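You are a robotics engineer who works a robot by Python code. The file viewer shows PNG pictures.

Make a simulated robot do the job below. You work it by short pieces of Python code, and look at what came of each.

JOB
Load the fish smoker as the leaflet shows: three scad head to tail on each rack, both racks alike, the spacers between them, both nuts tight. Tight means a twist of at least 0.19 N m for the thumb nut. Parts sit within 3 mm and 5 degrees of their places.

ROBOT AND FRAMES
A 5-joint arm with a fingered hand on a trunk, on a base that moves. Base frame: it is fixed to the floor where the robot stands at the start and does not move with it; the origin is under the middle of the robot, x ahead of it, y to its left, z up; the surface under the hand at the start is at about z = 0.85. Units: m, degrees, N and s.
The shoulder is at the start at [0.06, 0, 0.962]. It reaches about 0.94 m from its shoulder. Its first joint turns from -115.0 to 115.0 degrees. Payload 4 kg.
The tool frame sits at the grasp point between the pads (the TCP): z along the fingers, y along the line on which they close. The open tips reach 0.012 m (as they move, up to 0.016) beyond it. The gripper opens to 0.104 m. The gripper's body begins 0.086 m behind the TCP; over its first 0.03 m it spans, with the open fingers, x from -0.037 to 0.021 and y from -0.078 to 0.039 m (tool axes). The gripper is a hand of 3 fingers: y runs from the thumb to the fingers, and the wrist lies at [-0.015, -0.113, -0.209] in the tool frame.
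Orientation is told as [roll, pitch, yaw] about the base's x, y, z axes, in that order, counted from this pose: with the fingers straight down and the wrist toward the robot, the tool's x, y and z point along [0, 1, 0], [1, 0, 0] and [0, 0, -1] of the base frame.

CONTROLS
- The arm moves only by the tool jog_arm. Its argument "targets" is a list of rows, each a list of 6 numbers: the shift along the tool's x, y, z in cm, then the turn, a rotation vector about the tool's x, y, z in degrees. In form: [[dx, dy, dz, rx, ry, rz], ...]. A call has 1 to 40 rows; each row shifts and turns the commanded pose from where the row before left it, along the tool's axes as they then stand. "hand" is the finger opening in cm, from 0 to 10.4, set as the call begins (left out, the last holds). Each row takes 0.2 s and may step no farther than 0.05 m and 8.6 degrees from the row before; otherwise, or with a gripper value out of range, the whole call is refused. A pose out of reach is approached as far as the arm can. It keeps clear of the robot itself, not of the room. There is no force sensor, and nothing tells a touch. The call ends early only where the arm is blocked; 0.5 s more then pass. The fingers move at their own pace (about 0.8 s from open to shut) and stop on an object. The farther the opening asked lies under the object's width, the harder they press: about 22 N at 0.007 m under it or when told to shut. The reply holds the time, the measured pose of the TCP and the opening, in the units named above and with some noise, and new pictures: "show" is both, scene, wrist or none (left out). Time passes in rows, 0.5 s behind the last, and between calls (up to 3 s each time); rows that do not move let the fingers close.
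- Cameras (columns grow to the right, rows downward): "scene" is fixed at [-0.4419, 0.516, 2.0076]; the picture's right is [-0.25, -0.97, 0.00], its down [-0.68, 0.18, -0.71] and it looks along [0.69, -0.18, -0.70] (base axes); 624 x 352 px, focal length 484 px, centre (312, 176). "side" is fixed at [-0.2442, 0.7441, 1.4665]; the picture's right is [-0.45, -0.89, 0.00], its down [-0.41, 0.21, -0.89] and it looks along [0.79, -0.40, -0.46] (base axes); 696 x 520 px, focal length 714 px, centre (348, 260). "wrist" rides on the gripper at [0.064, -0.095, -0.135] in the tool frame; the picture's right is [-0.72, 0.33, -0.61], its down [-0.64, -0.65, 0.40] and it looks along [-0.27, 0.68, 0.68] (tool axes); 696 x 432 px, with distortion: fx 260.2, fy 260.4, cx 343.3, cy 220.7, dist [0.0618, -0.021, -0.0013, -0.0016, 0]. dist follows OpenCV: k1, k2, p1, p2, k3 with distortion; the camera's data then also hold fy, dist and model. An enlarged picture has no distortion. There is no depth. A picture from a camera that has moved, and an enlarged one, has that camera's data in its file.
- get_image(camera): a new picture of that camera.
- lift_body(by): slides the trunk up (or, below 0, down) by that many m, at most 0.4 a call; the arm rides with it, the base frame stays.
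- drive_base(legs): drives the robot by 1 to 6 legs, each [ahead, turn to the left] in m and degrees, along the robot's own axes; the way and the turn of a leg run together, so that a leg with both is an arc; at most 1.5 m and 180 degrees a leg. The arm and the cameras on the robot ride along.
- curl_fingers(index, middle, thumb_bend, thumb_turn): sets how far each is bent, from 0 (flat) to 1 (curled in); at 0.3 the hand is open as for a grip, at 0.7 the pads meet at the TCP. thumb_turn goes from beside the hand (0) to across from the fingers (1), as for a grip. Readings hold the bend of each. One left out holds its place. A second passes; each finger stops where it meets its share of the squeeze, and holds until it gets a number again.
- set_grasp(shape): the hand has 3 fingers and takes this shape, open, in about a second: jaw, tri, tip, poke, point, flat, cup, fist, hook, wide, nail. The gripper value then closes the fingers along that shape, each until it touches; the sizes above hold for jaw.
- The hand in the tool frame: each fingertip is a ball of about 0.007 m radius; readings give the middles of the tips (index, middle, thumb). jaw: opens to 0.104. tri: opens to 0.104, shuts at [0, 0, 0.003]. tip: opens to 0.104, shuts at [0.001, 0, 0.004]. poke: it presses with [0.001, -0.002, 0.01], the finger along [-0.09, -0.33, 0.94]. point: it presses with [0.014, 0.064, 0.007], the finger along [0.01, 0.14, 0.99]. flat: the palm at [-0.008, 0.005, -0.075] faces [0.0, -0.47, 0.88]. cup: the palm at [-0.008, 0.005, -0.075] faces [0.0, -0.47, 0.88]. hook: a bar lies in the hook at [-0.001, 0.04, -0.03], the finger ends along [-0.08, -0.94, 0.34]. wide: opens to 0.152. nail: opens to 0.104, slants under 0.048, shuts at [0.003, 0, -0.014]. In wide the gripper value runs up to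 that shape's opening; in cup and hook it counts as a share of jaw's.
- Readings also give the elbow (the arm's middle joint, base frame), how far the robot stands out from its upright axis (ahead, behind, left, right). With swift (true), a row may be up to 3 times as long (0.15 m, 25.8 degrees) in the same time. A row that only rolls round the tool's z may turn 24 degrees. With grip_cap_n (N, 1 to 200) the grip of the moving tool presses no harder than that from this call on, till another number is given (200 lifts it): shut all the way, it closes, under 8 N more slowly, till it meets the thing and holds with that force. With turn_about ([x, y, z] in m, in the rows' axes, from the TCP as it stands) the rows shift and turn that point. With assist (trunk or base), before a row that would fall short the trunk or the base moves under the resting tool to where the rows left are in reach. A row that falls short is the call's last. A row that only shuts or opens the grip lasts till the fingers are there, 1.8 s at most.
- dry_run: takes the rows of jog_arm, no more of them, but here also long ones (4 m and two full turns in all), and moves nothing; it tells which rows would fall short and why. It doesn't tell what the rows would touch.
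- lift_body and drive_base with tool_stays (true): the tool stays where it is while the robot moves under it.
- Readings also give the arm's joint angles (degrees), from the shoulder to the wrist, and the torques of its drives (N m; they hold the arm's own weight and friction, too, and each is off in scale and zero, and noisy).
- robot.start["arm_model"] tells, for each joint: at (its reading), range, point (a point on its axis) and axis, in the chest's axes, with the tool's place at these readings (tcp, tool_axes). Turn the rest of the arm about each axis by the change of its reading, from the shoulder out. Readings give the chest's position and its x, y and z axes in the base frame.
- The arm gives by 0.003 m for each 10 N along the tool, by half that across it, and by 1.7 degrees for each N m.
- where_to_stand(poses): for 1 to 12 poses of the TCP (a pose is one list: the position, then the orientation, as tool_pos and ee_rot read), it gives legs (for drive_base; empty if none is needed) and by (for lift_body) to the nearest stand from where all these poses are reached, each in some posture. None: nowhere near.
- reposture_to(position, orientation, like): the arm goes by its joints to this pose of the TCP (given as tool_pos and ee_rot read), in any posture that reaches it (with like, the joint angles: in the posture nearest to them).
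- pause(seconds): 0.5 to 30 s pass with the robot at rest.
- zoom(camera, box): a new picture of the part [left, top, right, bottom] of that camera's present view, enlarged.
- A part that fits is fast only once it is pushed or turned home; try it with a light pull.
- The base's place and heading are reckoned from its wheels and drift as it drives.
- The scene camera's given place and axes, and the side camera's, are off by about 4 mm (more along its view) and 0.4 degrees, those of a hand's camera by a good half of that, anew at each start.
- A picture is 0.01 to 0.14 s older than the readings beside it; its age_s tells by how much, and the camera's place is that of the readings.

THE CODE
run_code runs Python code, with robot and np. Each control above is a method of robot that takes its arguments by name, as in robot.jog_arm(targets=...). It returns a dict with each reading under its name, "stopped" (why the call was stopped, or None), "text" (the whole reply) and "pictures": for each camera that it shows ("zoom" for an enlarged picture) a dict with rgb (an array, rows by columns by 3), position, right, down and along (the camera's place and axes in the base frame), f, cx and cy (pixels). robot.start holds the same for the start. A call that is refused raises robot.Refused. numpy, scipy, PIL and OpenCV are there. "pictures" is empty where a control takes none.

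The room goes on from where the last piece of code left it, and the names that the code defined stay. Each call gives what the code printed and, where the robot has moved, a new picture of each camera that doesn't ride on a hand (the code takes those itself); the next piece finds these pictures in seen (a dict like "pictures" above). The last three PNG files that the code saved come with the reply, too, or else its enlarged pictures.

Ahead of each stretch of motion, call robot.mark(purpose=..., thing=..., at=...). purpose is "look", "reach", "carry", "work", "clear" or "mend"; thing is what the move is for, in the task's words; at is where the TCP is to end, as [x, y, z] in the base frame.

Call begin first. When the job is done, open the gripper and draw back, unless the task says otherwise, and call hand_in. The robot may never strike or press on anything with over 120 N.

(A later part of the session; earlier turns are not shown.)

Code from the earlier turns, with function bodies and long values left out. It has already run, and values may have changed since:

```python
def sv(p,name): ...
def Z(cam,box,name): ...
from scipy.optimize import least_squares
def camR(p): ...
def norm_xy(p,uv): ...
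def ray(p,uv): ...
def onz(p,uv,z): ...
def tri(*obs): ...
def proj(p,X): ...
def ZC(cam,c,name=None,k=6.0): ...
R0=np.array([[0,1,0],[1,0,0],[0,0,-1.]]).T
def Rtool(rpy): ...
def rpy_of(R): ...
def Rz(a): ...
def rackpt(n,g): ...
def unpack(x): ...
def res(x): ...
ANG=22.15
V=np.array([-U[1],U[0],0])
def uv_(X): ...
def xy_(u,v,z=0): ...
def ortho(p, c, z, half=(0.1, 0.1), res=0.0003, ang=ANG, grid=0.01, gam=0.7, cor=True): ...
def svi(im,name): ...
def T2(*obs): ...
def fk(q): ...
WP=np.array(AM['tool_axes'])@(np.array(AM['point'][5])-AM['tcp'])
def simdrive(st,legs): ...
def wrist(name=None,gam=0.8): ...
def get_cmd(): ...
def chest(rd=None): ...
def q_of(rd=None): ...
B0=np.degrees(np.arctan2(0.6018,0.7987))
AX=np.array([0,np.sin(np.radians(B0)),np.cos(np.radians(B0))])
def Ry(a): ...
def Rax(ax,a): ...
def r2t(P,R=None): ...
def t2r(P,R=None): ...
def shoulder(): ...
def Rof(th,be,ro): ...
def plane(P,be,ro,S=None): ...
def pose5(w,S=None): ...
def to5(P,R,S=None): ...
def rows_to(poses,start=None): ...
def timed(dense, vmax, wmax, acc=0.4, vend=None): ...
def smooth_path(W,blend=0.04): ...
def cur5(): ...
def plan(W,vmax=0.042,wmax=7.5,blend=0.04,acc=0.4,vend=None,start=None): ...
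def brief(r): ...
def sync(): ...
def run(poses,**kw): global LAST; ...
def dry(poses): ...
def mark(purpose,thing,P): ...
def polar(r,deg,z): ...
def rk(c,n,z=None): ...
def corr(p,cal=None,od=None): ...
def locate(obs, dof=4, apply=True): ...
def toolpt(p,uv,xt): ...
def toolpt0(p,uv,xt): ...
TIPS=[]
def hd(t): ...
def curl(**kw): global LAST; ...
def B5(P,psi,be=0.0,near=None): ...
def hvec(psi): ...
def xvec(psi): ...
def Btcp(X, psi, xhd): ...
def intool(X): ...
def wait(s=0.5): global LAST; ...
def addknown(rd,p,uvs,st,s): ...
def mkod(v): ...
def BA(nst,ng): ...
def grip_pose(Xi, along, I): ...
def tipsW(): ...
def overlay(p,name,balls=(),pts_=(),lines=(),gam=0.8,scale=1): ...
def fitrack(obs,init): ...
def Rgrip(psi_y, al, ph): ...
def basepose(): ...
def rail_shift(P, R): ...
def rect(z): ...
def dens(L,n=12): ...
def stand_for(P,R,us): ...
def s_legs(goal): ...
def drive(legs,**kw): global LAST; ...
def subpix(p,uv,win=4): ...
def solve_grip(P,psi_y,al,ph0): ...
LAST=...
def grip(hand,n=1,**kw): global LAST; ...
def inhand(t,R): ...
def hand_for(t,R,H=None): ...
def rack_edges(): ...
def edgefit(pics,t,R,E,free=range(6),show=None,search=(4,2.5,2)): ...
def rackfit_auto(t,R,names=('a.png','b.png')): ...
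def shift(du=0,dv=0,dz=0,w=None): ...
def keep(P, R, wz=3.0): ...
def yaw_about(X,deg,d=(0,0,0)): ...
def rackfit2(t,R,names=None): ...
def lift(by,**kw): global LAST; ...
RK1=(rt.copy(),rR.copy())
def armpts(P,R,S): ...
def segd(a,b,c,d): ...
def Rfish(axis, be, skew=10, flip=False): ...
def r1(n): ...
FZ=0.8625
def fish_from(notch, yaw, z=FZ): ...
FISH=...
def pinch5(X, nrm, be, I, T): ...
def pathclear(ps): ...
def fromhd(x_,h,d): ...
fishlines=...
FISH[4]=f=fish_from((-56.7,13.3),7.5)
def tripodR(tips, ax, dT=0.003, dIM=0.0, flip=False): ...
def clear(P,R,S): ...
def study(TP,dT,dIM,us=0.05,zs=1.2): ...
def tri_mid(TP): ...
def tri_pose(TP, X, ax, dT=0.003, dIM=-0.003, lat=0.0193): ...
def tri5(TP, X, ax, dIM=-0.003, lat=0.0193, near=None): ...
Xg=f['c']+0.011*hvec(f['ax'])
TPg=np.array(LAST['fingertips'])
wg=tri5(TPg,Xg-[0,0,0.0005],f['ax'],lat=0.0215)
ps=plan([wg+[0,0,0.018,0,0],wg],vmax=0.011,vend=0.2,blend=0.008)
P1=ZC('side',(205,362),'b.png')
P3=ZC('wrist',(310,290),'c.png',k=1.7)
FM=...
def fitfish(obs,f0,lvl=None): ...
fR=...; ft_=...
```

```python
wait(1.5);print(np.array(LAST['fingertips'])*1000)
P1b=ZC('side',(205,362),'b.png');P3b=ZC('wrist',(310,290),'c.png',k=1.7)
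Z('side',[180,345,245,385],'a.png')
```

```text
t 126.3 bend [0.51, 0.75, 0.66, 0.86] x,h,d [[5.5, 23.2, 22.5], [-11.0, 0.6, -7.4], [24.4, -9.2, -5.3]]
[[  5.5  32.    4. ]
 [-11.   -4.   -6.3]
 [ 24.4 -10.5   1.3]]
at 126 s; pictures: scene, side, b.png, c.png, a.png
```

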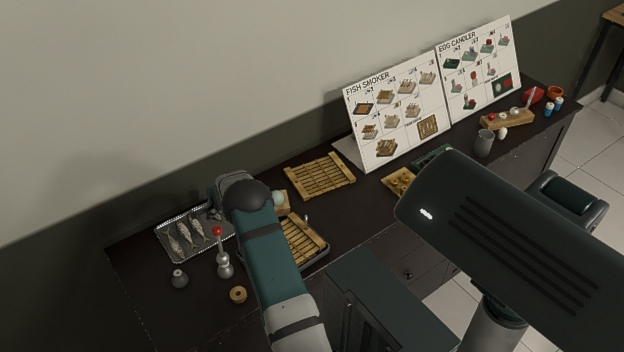

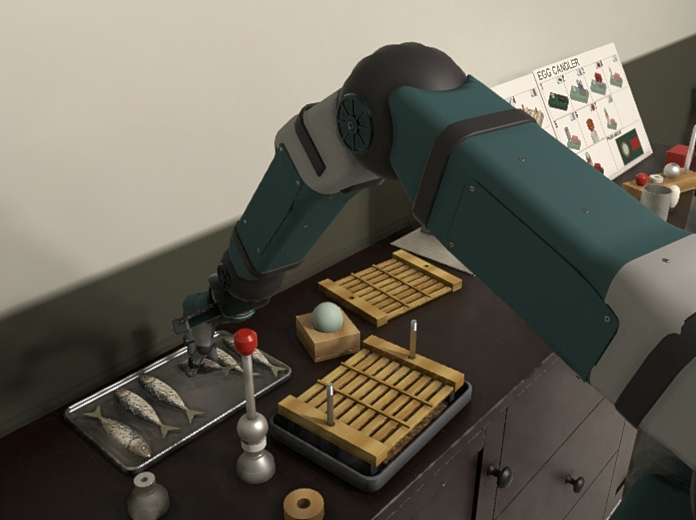

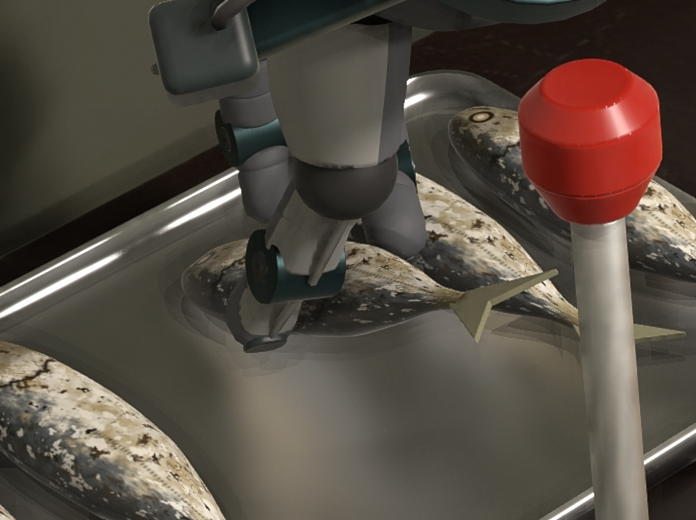

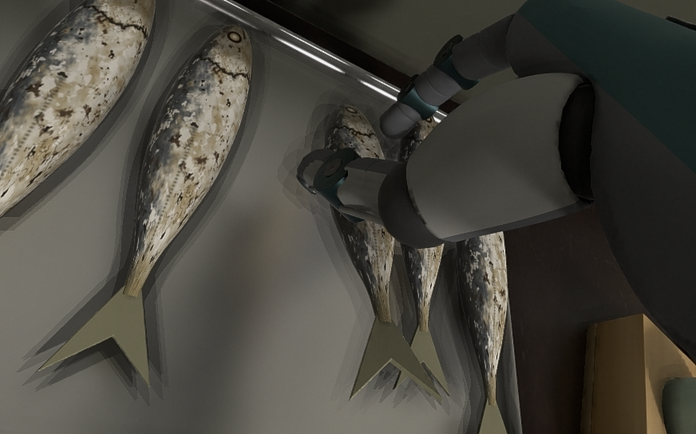

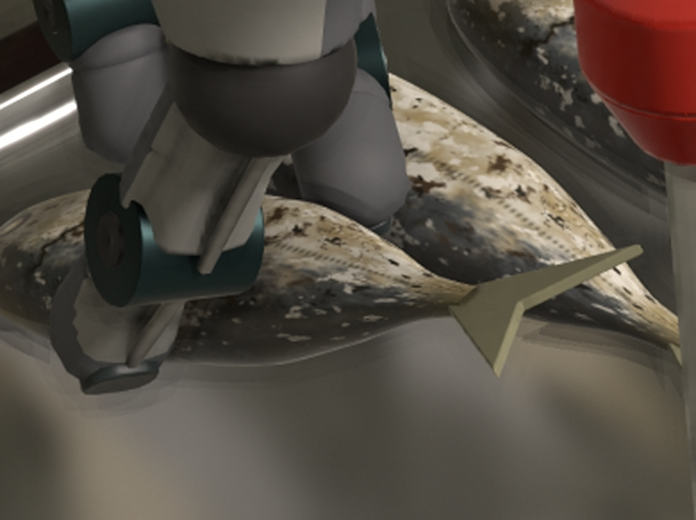

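```python
run(plan([cur5()+[0,0,0.012,0,0]],vmax=0.006,acc=0.3));print(np.array(LAST['fingertips'])*1000)
P1=ZC('side',(205,355),'b.png');P3=ZC('wrist',(310,290),'c.png',k=1.7)
```

```text
t 127.8 stopped None | true [0.575  0.553  0.8941] uv [0.741  0.2954] rpy [ 3.4 -4.7  4.2] | err mm [-1.1  1.8 -0.1] deg [-0.   0.3 -0.3]
   w 0.0313 bend [0.51, 0.75, 0.66, 0.87] tips [[0.0055, 0.032, 0.004], [-0.0099, -0.002, -0.0038], [0.0238, -0.0107, 0.001]] q [103.4  61.6  76.3   0.1   5.2] tq [  0.38 -21.07  -5.74  -0.71   0.1 ] trunk [-0.714, 0.276]
[[  5.5  32.    4. ]
 [ -9.9  -2.   -3.8]
 [ 23.8 -10.7   1. ]]
at 128 s; pictures: scene, side, b.png, c.png
```

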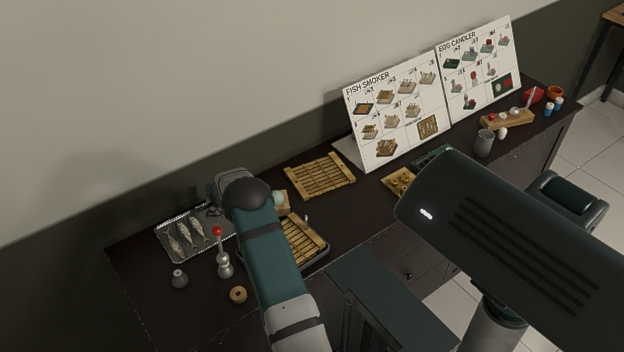

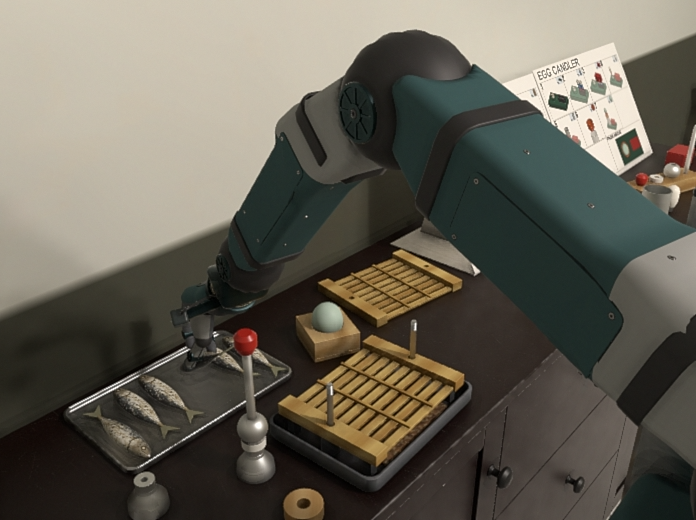

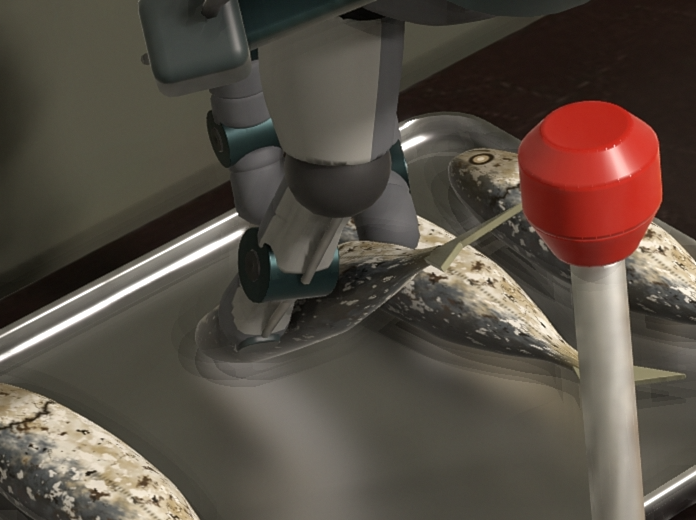

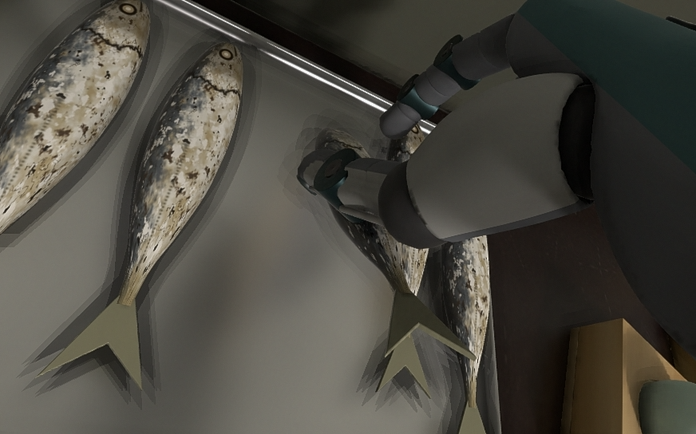

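```python
mark('mend','scad',wg)
run(plan([wg+np.r_[0.001*V+[0,0,0.0035],0,0]],vmax=0.009,vend=0.2));print(np.array(LAST['fingertips'])*1000)
curl(thumb_bend=0.67,thumb_turn=0.74);print(np.array(LAST['fingertips'])*1000)
P1=ZC('side',(205,372),'a.png')
run(plan([cur5()+[0,0,0.045,-4,0]],vmax=0.018))
curl(index=0.82,middle=0.72);wait(0.8);print(np.array(LAST['fingertips'])*1000)
P2=ZC('side',(205,355),'b.png');P3=ZC('wrist',(310,290),'c.png',k=1.7)
```

```text
t 129.7 stopped None | true [0.5772 0.5518 0.8702] uv [0.7427 0.2935] rpy [ 3.5 -5.5  4.4] | err mm [ 1.6 -0.3  6.5] deg [ 0.1 -0.5 -0.1]
   w 0.0276 bend [0.51, 0.76, 0.73, 0.89] tips [[0.0055, 0.032, 0.004], [-0.0098, -0.0038, -0.0072], [0.0228, -0.0081, 0.0009]] q [103.4  65.1  74.2  -1.7   5.1] tq [ -0.58 -13.3   -0.83   1.11   0.02] trunk [-0.714, 0.276]
[[ 5.5 32.   4. ]
 [-9.8 -3.8 -7.2]
 [22.8 -8.1  0.9]]
bend [0.51, 0.77, 0.66, 0.77] w 0.043 stopped None tips [[0.0055, 0.032, 0.004], [-0.0095, -0.0058, -0.0084], [0.0365, -0.0179, 0.0003]]
   x,h,d [[5.5, 23.2, 22.5], [-9.5, 0.4, -10.2], [36.5, -14.5, -10.5]]
[[  5.5  32.    4. ]
 [ -9.5  -5.8  -8.4]
 [ 36.5 -17.9   0.3]]
t 132.3 stopped None | true [0.575  0.5515 0.9113] uv [0.7405 0.294 ] rpy [ 3.1 -1.1  4.5] | err mm [-0.6 -0.6  2.6] deg [ 0.  -0.1 -0. ]
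   w 0.0391 bend [0.51, 0.76, 0.66, 0.78] tips [[0.0055, 0.032, 0.004], [-0.0097, -0.0053, -0.0066], [0.034, -0.0134, 0.0001]] q [103.4  60.6  73.4   7.7   4.9] tq [  0.31 -20.13  -6.1   -0.53   0.11] trunk [-0.714, 0.276]
bend [0.68, 0.73, 0.66, 0.78] w 0.0242 stopped None tips [[0.0071, 0.0137, 0.0008], [-0.0107, 0.0023, -0.0011], [0.034, -0.0134, 0.0001]]
   x,h,d [[7.1, 10.5, 8.9], [-10.7, 2.5, 0.5], [34.0, -10.8, -8.0]]
t 134.4 bend [0.74, 0.72, 0.67, 0.79] x,h,d [[6.1, 3.9, -3.2], [-10.7, 2.5, 2.1], [34.0, -10.8, -8.0]]
[[  6.1   1.2  -4.9]
 [-10.7   3.3   0.2]
 [ 34.  -13.4   0.1]]
at 134 s; pictures: scene, side, a.png, b.png, c.png
```

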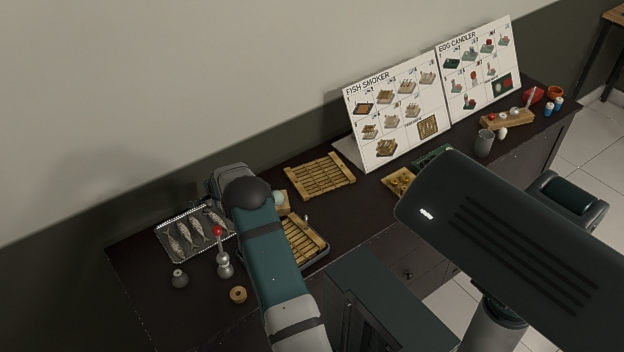

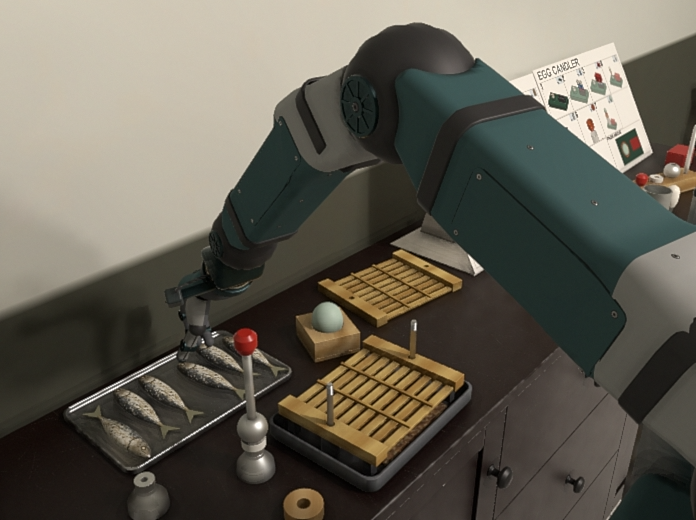

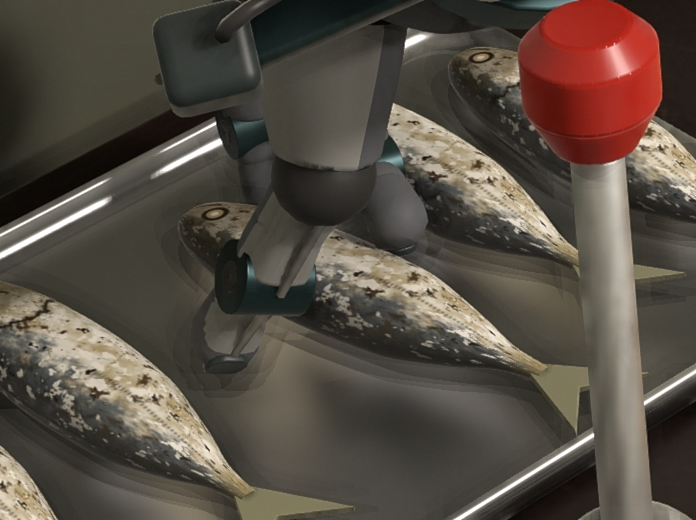

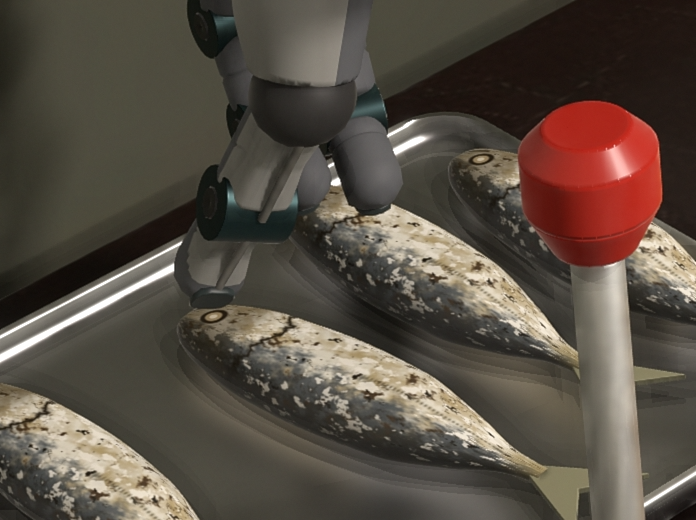

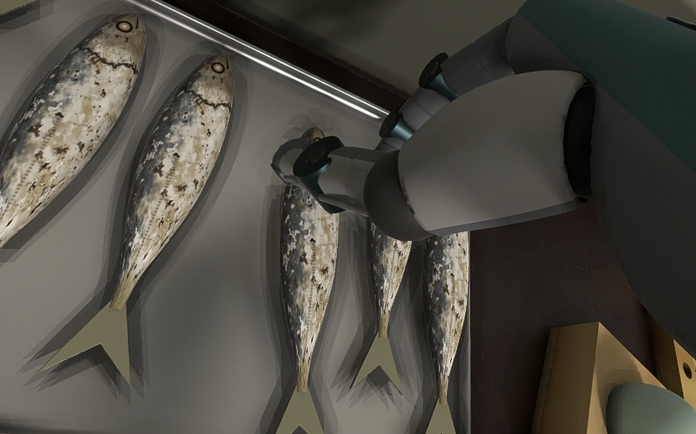

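```python
wait(1.0);print(np.array(LAST['fingertips'])*1000)
c=xy_(0.725,0.315);PA=ZC('side',(212,380));svi(ortho(PA,c,FZ,(0.085,0.06),0.00025,grid=0.01),'a.png')
PW=ZC('wrist',(320,320),k=1.9);svi(ortho(PW,c,FZ,(0.085,0.06),0.00025,grid=0.01),'b.png')
Z('side',[170,310,235,365],'c.png')
```

```text
t 135.4 bend [0.8, 0.72, 0.67, 0.78] x,h,d [[4.9, -1.8, -20.4], [-10.7, 2.5, 2.1], [35.2, -11.0, -8.4]]
[[  4.9 -13.7 -15.2]
 [-10.7   3.3   0.2]
 [ 35.2 -13.9  -0.1]]
at 135 s; pictures: scene, side, a.png, b.png, c.png
```

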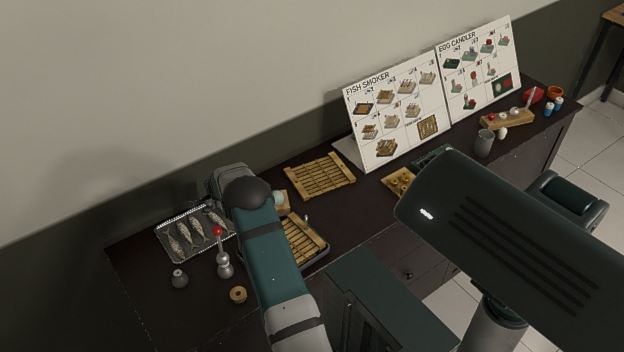

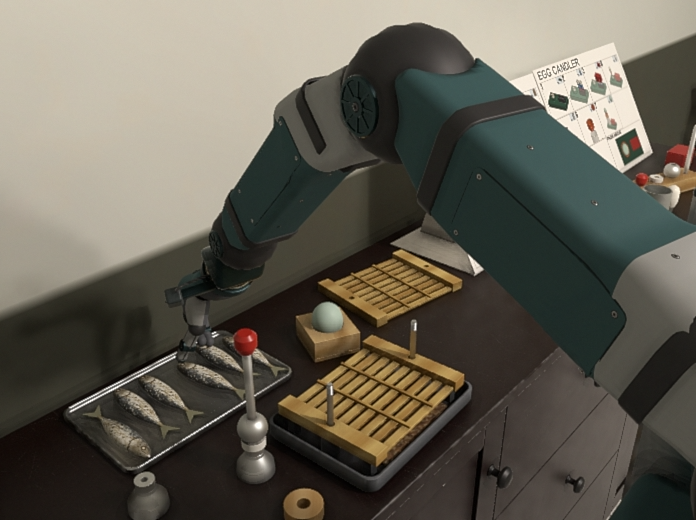

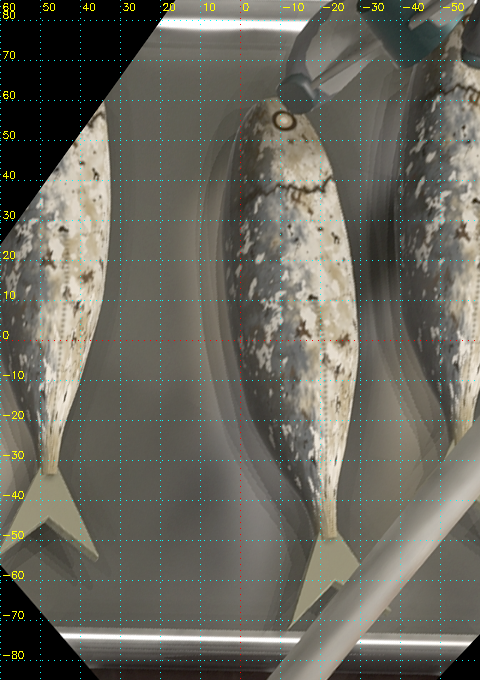

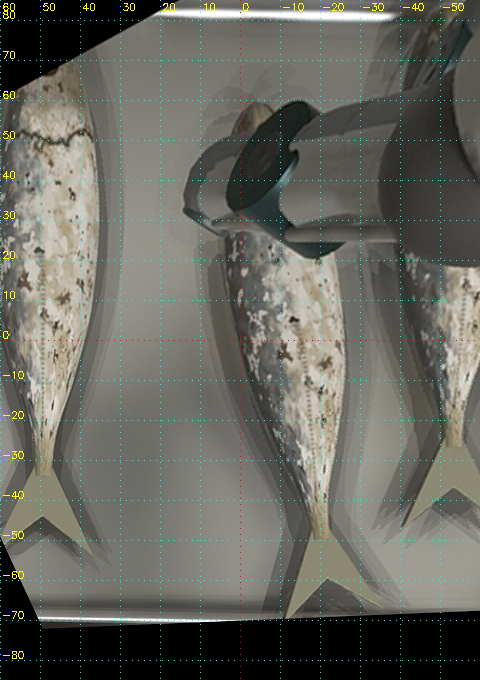

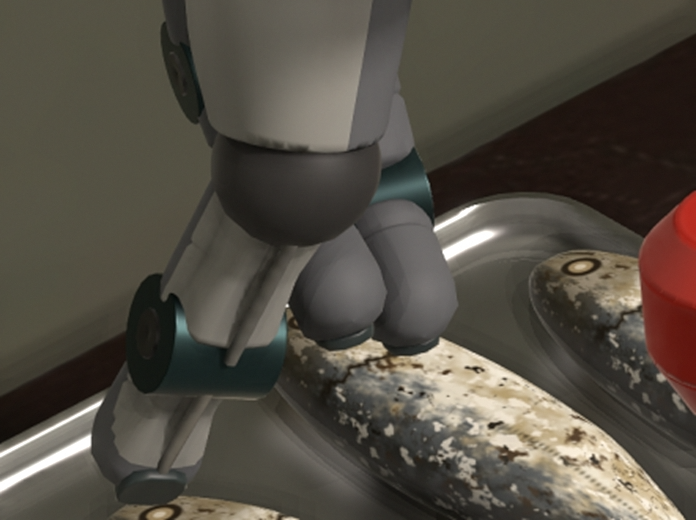

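```python
FISH[4]=f=fish_from((-70.5,6.5),8.7);FISH[3]=fish_from((-54.5,78.2),-0.9)
MT=np.array([-0.0107,0.0033,0.0002]);TC=np.array([0.027,-0.0095,0.001]);IR=np.array([0.0038,-0.015,-0.0185])
def roofR(ax,dT,pitch=0,M=None,T=None):
    # middle->thumb across the fish, thumb dT higher; pitch>0 lowers the index tip (hand leans to the tail)
    M=MT if M is None else M;T=TC if T is None else T
    n=(T-M)/np.linalg.norm(T-M);t=np.cross([0,0,1.],n);t/=np.linalg.norm(t);Fh=np.array([t,n,np.cross(t,n)]).T
    return Rz(ax)@Rax([1,0,0],np.degrees(np.arcsin(dT/np.linalg.norm(T-M))))@Ry(-pitch)@Fh.T
def roof_pose(X,ax,dT=0.001,pitch=0,clr=0.002):
    R=roofR(ax,dT,pitch);return X-(0.0195+clr)*xvec(ax)-R@MT,R
def roof5(X,ax,pitch=0,clr=0.002,near=None):
    S=shoulder()
    def g(v):
        P,R=roof_pose(X,ax,v[0]/1000,pitch,clr);a=R@AX;d=P+R@WP-S;return [100*(a[0]*d[1]-a[1]*d[0])]
    dT=least_squares(g,[1.0]).x[0];P,R=roof_pose(X,ax,dT/1000,pitch,clr);w=to5(P,R)
    if near is not None: w[4]+=360*np.round((near-w[4])/360)
    print('thumb higher by',dT.round(1),'w5',w.round(4),'index',((P+R@IR-X)@Rz(ax)*1000).round(1));return w
Xg=f['c']+0.011*hvec(f['ax'])
wg=roof5(Xg+[0,0,0.0003],f['ax'],clr=0.003)
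mark('reach','scad',wg)
ps=plan([wg+[0,0,0.02,0,0],wg],vmax=0.013,vend=0.2,blend=0.008);pathclear(ps)
run(ps);print(np.array(LAST['fingertips'])*1000,(tipsW()-f['c'])@Rz(f['ax'])*1000)
P1=ZC('side',(212,372));P3=ZC('wrist',(310,290),k=1.7)
for p,n in ((P1,'a.png'),(P3,'c.png')): overlay(p,n,tipsW(),lines=sum([fishlines(FISH[k]) for k in FISH],[]))
```

```text
thumb higher by -2.8 w5 [ 0.5691  0.5453  0.8624 38.0162 -4.4681] index [-12.7  -2.   17.7]
clearance (0.032, 'wrist', 'pinhead', 'D', 0.606, 'q6', 10) max D 0.606 q6 10 14
t 137.3 stopped None | true [0.5691 0.5459 0.8644] uv [0.7329 0.291 ] rpy [-2.7 -0.8 12.1] | err mm [-0.   0.6  2. ] deg [ 0.   0.1 -0. ]
   w 0.019 bend [0.82, 0.72, 0.67, 0.78] tips [[0.0047, -0.014, -0.0183], [-0.0107, 0.0033, 0.0002], [0.0343, -0.0146, 0.0001]] q [103.3  65.3  72.2   4.6  -4.4] tq [ -1.37 -18.58  -4.39  -0.12   0.1 ] trunk [-0.714, 0.276]
[[  4.7 -14.  -18.3]
 [-10.7   3.3   0.2]
 [ 34.3 -14.6   0.1]] [[ -0.1258  -0.9502  19.7611]
 [ 11.258  -21.9855   2.2503]
 [  8.8014  26.3284  -0.0193]]
at 137 s; pictures: scene, side, a.png, c.png
```

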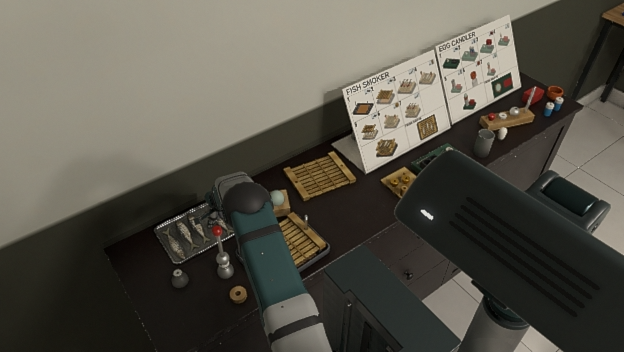

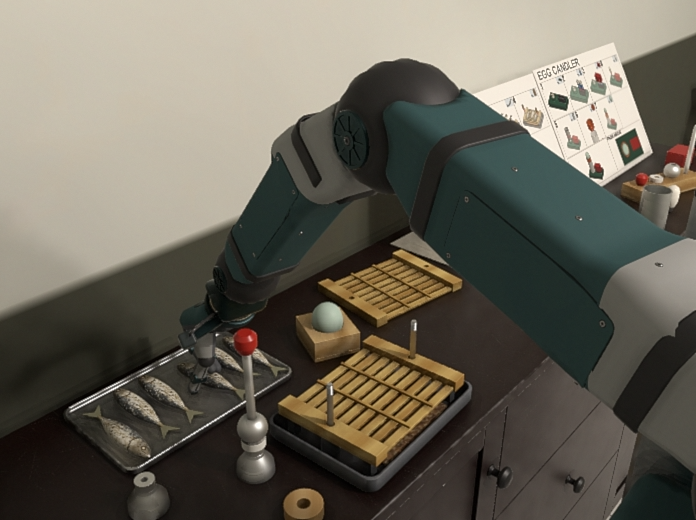

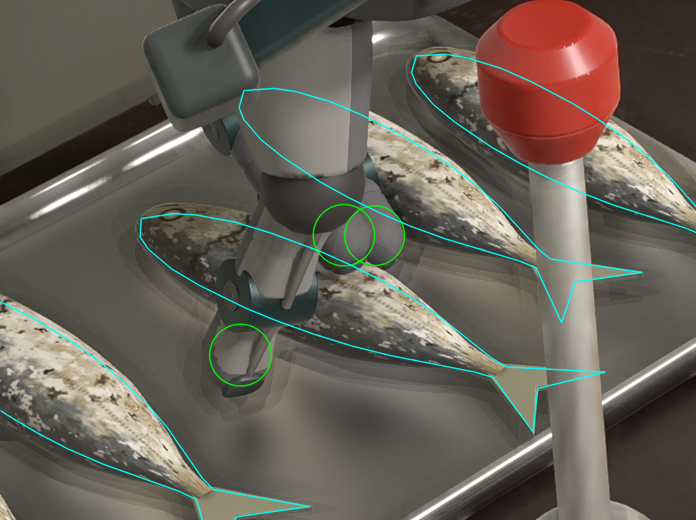

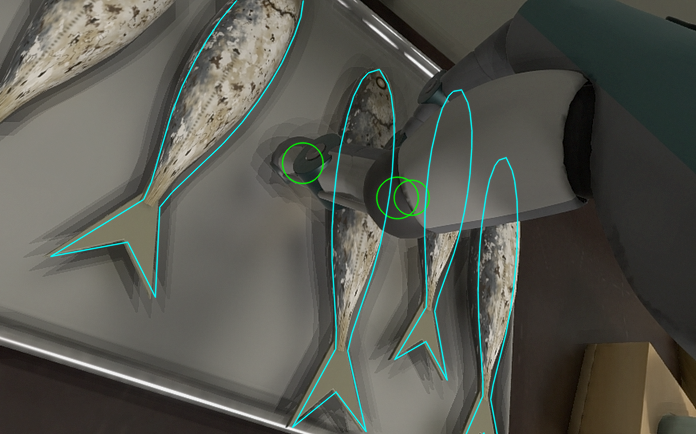

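```python
run([pose5(wg+[0,0,0.0014,0,0])])
curl(thumb_bend=0.712,thumb_turn=0.85);wait(0.5);print(np.array(LAST['fingertips'])*1000)
P1=ZC('side',(212,372));overlay(P1,'a.png',tipsW(),lines=fishlines(FISH[4]))
mark('carry','scad',RK1[0]+[0,0,0.016])
run(plan([cur5()+[0,0,0.025,0,0]],vmax=0.008,acc=0.3));print(np.array(LAST['fingertips'])*1000)
P1=ZC('side',(212,360),'b.png');P3=ZC('wrist',(310,300),'c.png',k=1.6)
```

```text
t 138.0 stopped None | true [0.5696 0.5461 0.8647] uv [0.7335 0.2911] rpy [-2.7 -0.7 12.1] | err mm [0.5 0.8 0.9] deg [ 0.   0.2 -0.1]
   w 0.0198 bend [0.82, 0.72, 0.68, 0.78] tips [[0.0047, -0.014, -0.0183], [-0.0107, 0.0033, 0.0002], [0.0348, -0.0163, -0.0003]] q [103.3  65.3  72.1   4.7  -4.4] tq [ -0.24 -19.07  -4.5   -0.39   0.07] trunk [-0.714, 0.276]
bend [0.82, 0.72, 0.69, 0.86] w 0.0132 stopped None tips [[0.0047, -0.014, -0.0183], [-0.0104, 0.0028, 0.0013], [0.0265, -0.0081, 0.0002]]
   x,h,d [[4.7, -0.2, -23.0], [-10.4, 1.5, 2.7], [26.5, -6.6, -4.7]]
t 139.9 bend [0.82, 0.72, 0.7, 0.87] x,h,d [[4.7, -0.2, -23.0], [-11.0, 2.5, 2.0], [24.8, -8.2, -3.4]]
[[  4.7 -14.  -18.3]
 [-11.    3.2   0.1]
 [ 24.8  -8.6   2.2]]
t 141.9 stopped None | true [0.5685 0.5472 0.8893] uv [0.7329 0.2924] rpy [-2.8 -0.9 12.2] | err mm [-0.6  1.9  0.5] deg [-0.   0.   0.1]
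   w 0.0116 bend [0.82, 0.72, 0.68, 0.88] tips [[0.0047, -0.014, -0.0183], [-0.0108, 0.0032, 0.0007], [0.023, -0.0103, 0.0015]] q [103.3  62.2  73.8   6.   -4.5] tq [ -0.2  -20.78  -5.43  -0.5    0.09] trunk [-0.714, 0.276]
[[  4.7 -14.  -18.3]
 [-10.8   3.2   0.7]
 [ 23.  -10.3   1.5]]
at 142 s; pictures: scene, side, a.png, b.png, c.png
```

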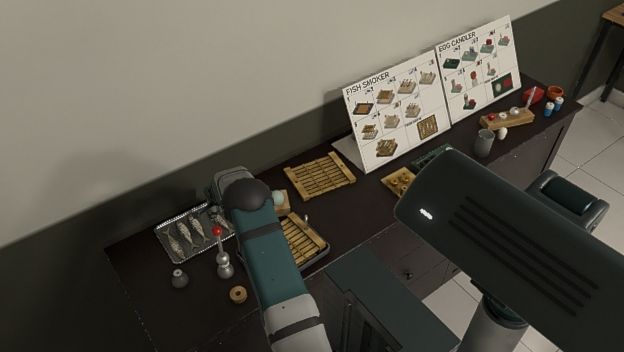

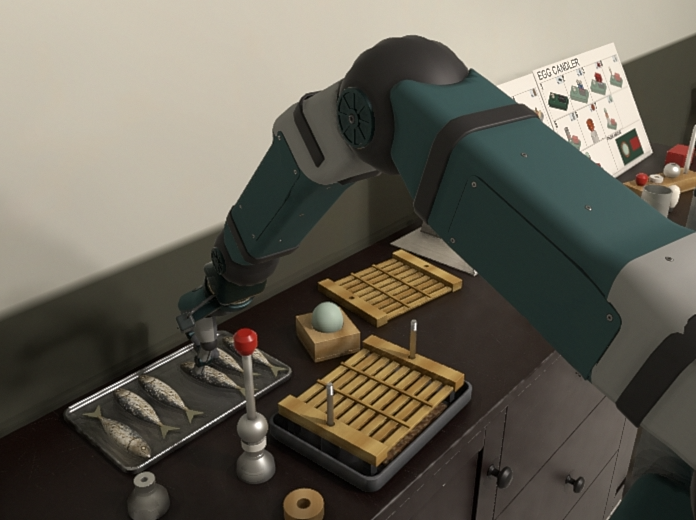

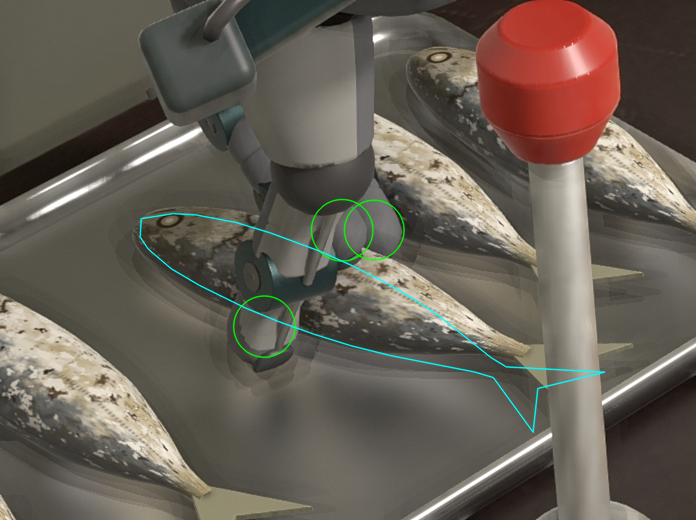

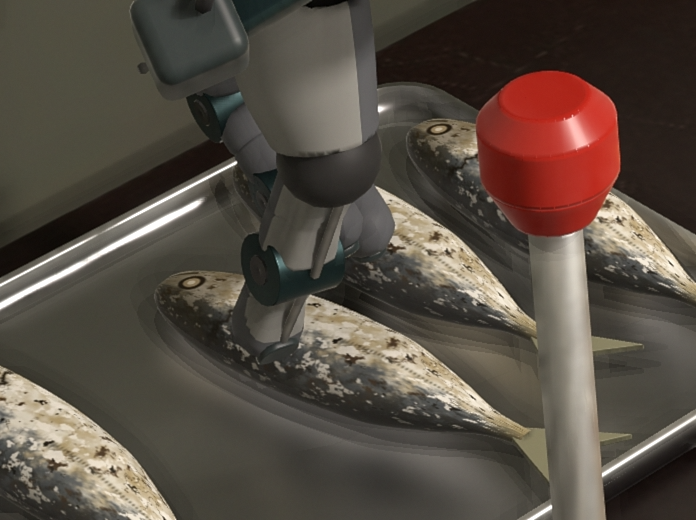

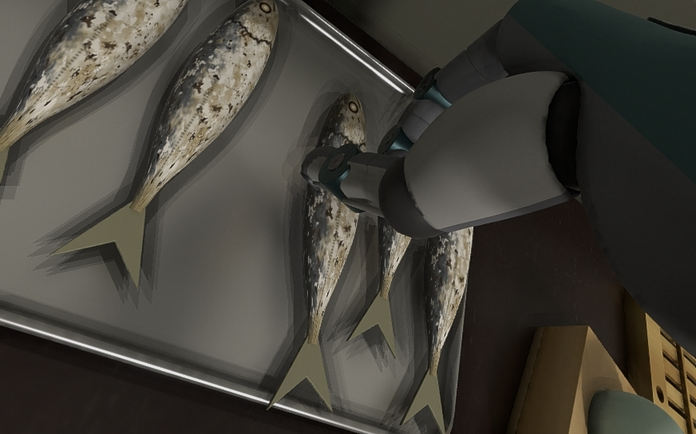

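```python
import inspect
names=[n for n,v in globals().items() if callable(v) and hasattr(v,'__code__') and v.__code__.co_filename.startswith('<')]
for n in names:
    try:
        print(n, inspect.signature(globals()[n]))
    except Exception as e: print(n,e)
print({k:v for k,v in LAST.items() if k not in ('pictures','text')})
print(LAST['text'])
```

```text
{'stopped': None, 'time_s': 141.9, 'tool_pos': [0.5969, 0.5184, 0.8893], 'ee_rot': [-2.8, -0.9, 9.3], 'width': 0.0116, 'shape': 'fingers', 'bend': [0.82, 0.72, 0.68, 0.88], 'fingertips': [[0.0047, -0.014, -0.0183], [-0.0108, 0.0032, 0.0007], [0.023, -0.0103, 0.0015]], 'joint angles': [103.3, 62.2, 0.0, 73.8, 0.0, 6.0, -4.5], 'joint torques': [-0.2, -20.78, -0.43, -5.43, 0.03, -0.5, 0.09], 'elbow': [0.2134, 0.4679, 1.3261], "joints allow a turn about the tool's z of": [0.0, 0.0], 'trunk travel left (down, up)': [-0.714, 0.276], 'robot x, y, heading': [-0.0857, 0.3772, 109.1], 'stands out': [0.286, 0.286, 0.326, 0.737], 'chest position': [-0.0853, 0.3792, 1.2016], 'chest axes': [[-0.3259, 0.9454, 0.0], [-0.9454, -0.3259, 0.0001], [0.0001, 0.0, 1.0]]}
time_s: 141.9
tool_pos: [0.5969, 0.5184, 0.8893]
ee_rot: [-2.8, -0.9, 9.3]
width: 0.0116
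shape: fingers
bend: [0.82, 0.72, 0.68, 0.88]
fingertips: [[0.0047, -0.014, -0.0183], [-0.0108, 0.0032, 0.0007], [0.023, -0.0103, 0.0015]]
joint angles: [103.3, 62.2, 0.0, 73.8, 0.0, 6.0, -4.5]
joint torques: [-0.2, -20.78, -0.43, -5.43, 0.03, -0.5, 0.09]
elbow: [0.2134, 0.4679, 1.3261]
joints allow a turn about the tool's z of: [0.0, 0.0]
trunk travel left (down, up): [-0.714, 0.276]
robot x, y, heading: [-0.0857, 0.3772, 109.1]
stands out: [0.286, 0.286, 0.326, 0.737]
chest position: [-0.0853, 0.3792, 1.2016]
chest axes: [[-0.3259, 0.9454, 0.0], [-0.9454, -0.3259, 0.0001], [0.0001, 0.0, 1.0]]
at 142 s; pictures: none, as the robot has not moved
```

```python
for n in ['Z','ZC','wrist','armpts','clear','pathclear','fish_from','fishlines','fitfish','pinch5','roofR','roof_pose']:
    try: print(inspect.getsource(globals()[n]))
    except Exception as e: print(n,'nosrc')
print(AX,WP,B0,R0)
for t in TIPS[-14:]: print(t)
pw=wrist('w.png')
SD=robot.get_image(camera='side')['pictures']['side'];SC=robot.get_image(camera='scene')['pictures']['scene']
c=proj(corr(SD),FISH[4]['c'])[0];p1=ZC('side',c,'a.png',k=4)
c=proj(corr(SC),FISH[4]['c'])[0];p2=ZC('scene',c,'b.png',k=5)
```

```text
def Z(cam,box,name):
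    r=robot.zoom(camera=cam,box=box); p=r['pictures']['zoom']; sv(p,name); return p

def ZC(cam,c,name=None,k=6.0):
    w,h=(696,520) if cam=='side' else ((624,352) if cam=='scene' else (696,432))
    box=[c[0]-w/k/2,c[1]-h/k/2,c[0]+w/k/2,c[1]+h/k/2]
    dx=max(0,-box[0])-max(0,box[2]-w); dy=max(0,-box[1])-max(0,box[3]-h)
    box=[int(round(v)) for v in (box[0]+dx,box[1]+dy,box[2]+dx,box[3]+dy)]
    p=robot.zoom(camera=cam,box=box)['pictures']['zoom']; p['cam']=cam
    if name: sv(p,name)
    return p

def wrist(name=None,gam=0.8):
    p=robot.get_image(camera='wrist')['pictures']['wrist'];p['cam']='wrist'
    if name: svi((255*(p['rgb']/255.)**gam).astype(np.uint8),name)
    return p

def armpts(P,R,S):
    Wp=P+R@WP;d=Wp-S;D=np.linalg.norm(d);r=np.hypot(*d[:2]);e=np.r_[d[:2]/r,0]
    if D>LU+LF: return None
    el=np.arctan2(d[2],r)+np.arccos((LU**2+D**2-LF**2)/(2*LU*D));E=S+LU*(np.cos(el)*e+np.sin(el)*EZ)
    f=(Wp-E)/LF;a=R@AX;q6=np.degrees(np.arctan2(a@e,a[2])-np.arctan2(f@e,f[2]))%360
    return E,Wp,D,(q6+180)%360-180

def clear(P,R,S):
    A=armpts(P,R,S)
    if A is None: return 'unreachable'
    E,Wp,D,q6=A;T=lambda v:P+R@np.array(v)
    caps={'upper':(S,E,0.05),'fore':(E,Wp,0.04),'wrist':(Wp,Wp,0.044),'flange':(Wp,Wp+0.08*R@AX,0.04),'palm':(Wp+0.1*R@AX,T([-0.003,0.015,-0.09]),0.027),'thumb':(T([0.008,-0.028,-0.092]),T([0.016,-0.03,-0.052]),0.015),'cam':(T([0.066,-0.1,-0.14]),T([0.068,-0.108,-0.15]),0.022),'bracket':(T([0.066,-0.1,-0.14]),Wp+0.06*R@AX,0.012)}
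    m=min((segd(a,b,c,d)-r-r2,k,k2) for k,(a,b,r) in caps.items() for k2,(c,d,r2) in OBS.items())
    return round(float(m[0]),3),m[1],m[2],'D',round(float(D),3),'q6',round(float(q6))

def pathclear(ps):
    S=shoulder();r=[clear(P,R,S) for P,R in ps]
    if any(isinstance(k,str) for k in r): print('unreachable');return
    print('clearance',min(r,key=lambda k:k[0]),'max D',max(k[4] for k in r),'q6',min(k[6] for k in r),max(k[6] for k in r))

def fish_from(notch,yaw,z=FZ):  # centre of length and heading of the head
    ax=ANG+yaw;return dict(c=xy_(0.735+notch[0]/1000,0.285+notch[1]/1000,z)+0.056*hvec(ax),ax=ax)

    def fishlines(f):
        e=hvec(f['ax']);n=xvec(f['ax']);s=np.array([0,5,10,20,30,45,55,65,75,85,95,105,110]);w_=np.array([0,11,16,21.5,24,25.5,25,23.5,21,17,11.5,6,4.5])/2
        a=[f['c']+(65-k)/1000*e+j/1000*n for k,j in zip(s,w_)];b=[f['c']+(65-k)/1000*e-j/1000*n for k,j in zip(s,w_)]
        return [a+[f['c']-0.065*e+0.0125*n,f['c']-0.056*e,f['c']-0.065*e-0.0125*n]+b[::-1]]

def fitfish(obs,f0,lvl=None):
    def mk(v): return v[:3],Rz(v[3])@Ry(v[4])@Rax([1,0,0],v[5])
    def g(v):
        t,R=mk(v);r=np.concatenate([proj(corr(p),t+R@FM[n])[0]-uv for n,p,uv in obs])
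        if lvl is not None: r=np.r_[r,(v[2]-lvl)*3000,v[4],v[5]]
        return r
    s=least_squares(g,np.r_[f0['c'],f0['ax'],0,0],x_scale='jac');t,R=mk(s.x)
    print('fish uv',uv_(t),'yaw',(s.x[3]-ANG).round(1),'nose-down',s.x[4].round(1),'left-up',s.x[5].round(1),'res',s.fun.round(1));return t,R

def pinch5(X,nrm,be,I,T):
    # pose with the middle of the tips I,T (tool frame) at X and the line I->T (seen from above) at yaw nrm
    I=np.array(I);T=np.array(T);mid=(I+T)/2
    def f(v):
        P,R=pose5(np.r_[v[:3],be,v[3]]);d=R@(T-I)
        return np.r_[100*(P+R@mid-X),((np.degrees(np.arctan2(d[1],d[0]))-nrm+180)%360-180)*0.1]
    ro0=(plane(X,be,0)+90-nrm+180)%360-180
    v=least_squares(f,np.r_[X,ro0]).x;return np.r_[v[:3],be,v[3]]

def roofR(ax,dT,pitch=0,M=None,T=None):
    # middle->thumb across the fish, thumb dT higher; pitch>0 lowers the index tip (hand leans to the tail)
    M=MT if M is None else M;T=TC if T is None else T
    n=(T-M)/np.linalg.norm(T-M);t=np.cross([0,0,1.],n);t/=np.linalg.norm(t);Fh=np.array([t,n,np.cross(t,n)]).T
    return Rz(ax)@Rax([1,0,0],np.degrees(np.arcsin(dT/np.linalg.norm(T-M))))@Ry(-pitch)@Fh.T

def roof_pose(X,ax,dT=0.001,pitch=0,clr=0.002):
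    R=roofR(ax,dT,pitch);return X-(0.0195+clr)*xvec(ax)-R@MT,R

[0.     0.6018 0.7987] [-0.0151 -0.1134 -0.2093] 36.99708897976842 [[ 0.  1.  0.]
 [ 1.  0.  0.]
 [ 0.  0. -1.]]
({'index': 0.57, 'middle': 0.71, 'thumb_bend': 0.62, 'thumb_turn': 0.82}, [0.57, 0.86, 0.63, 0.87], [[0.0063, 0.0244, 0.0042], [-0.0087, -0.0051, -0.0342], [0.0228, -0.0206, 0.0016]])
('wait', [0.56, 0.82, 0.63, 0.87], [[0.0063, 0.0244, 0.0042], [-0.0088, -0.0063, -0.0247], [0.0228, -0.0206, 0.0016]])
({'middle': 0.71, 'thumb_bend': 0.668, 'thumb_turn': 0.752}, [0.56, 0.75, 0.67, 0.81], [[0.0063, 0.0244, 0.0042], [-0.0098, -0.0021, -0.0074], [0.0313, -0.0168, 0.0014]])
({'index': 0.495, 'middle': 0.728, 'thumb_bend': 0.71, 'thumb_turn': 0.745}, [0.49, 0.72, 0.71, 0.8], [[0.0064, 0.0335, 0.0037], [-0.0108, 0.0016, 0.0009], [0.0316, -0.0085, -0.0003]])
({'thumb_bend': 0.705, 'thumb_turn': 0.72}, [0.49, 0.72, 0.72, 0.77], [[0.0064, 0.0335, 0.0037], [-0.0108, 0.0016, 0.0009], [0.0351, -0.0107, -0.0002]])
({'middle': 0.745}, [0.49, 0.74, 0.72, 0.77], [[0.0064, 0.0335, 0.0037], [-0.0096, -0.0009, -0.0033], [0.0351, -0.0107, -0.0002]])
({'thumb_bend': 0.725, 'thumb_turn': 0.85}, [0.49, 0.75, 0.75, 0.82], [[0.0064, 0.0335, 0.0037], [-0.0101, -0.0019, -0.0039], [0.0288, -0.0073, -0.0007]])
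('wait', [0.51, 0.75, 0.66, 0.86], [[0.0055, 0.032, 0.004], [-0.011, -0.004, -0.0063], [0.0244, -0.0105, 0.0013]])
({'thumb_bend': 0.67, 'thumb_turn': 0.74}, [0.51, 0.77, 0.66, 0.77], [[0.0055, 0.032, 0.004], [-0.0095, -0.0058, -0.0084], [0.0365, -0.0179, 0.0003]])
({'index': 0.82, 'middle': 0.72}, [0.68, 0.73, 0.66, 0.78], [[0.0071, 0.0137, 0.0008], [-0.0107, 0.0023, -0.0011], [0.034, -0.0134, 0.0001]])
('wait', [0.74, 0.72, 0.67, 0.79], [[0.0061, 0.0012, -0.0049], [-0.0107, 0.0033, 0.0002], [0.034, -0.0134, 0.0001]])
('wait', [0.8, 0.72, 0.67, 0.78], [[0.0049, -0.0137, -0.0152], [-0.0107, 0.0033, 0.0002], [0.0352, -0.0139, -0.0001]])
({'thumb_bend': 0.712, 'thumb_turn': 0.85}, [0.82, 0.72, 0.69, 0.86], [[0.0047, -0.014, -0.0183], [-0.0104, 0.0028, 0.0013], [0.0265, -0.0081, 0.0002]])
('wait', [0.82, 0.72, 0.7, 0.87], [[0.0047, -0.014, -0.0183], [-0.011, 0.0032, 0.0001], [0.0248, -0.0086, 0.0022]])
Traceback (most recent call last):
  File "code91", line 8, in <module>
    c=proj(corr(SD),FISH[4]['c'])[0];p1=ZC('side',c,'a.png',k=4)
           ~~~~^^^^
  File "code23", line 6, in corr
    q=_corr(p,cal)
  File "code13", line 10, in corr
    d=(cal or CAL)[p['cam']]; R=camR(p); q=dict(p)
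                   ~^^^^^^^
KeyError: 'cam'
at 142 s; pictures: w.png
```

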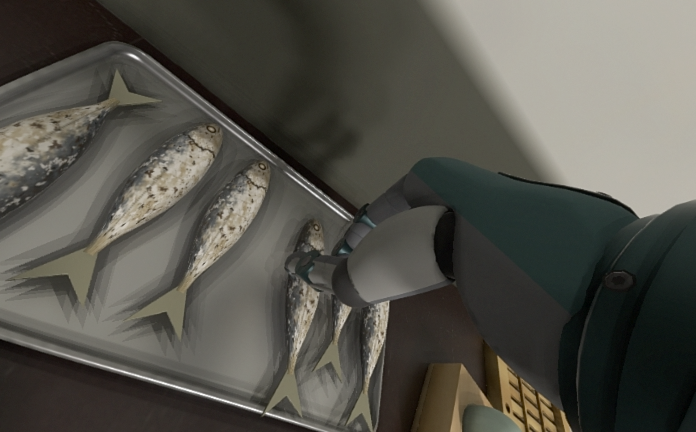

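```python
SD['cam']='side';SC['cam']='scene'
c=proj(corr(SD),FISH[4]['c'])[0];p1=ZC('side',c,'a.png',k=4)
c=proj(corr(SC),FISH[4]['c'])[0];p2=ZC('scene',c,'b.png',k=5)
sv(SD,'c.png')
```

```text
at 142 s; pictures: a.png, b.png, c.png
```

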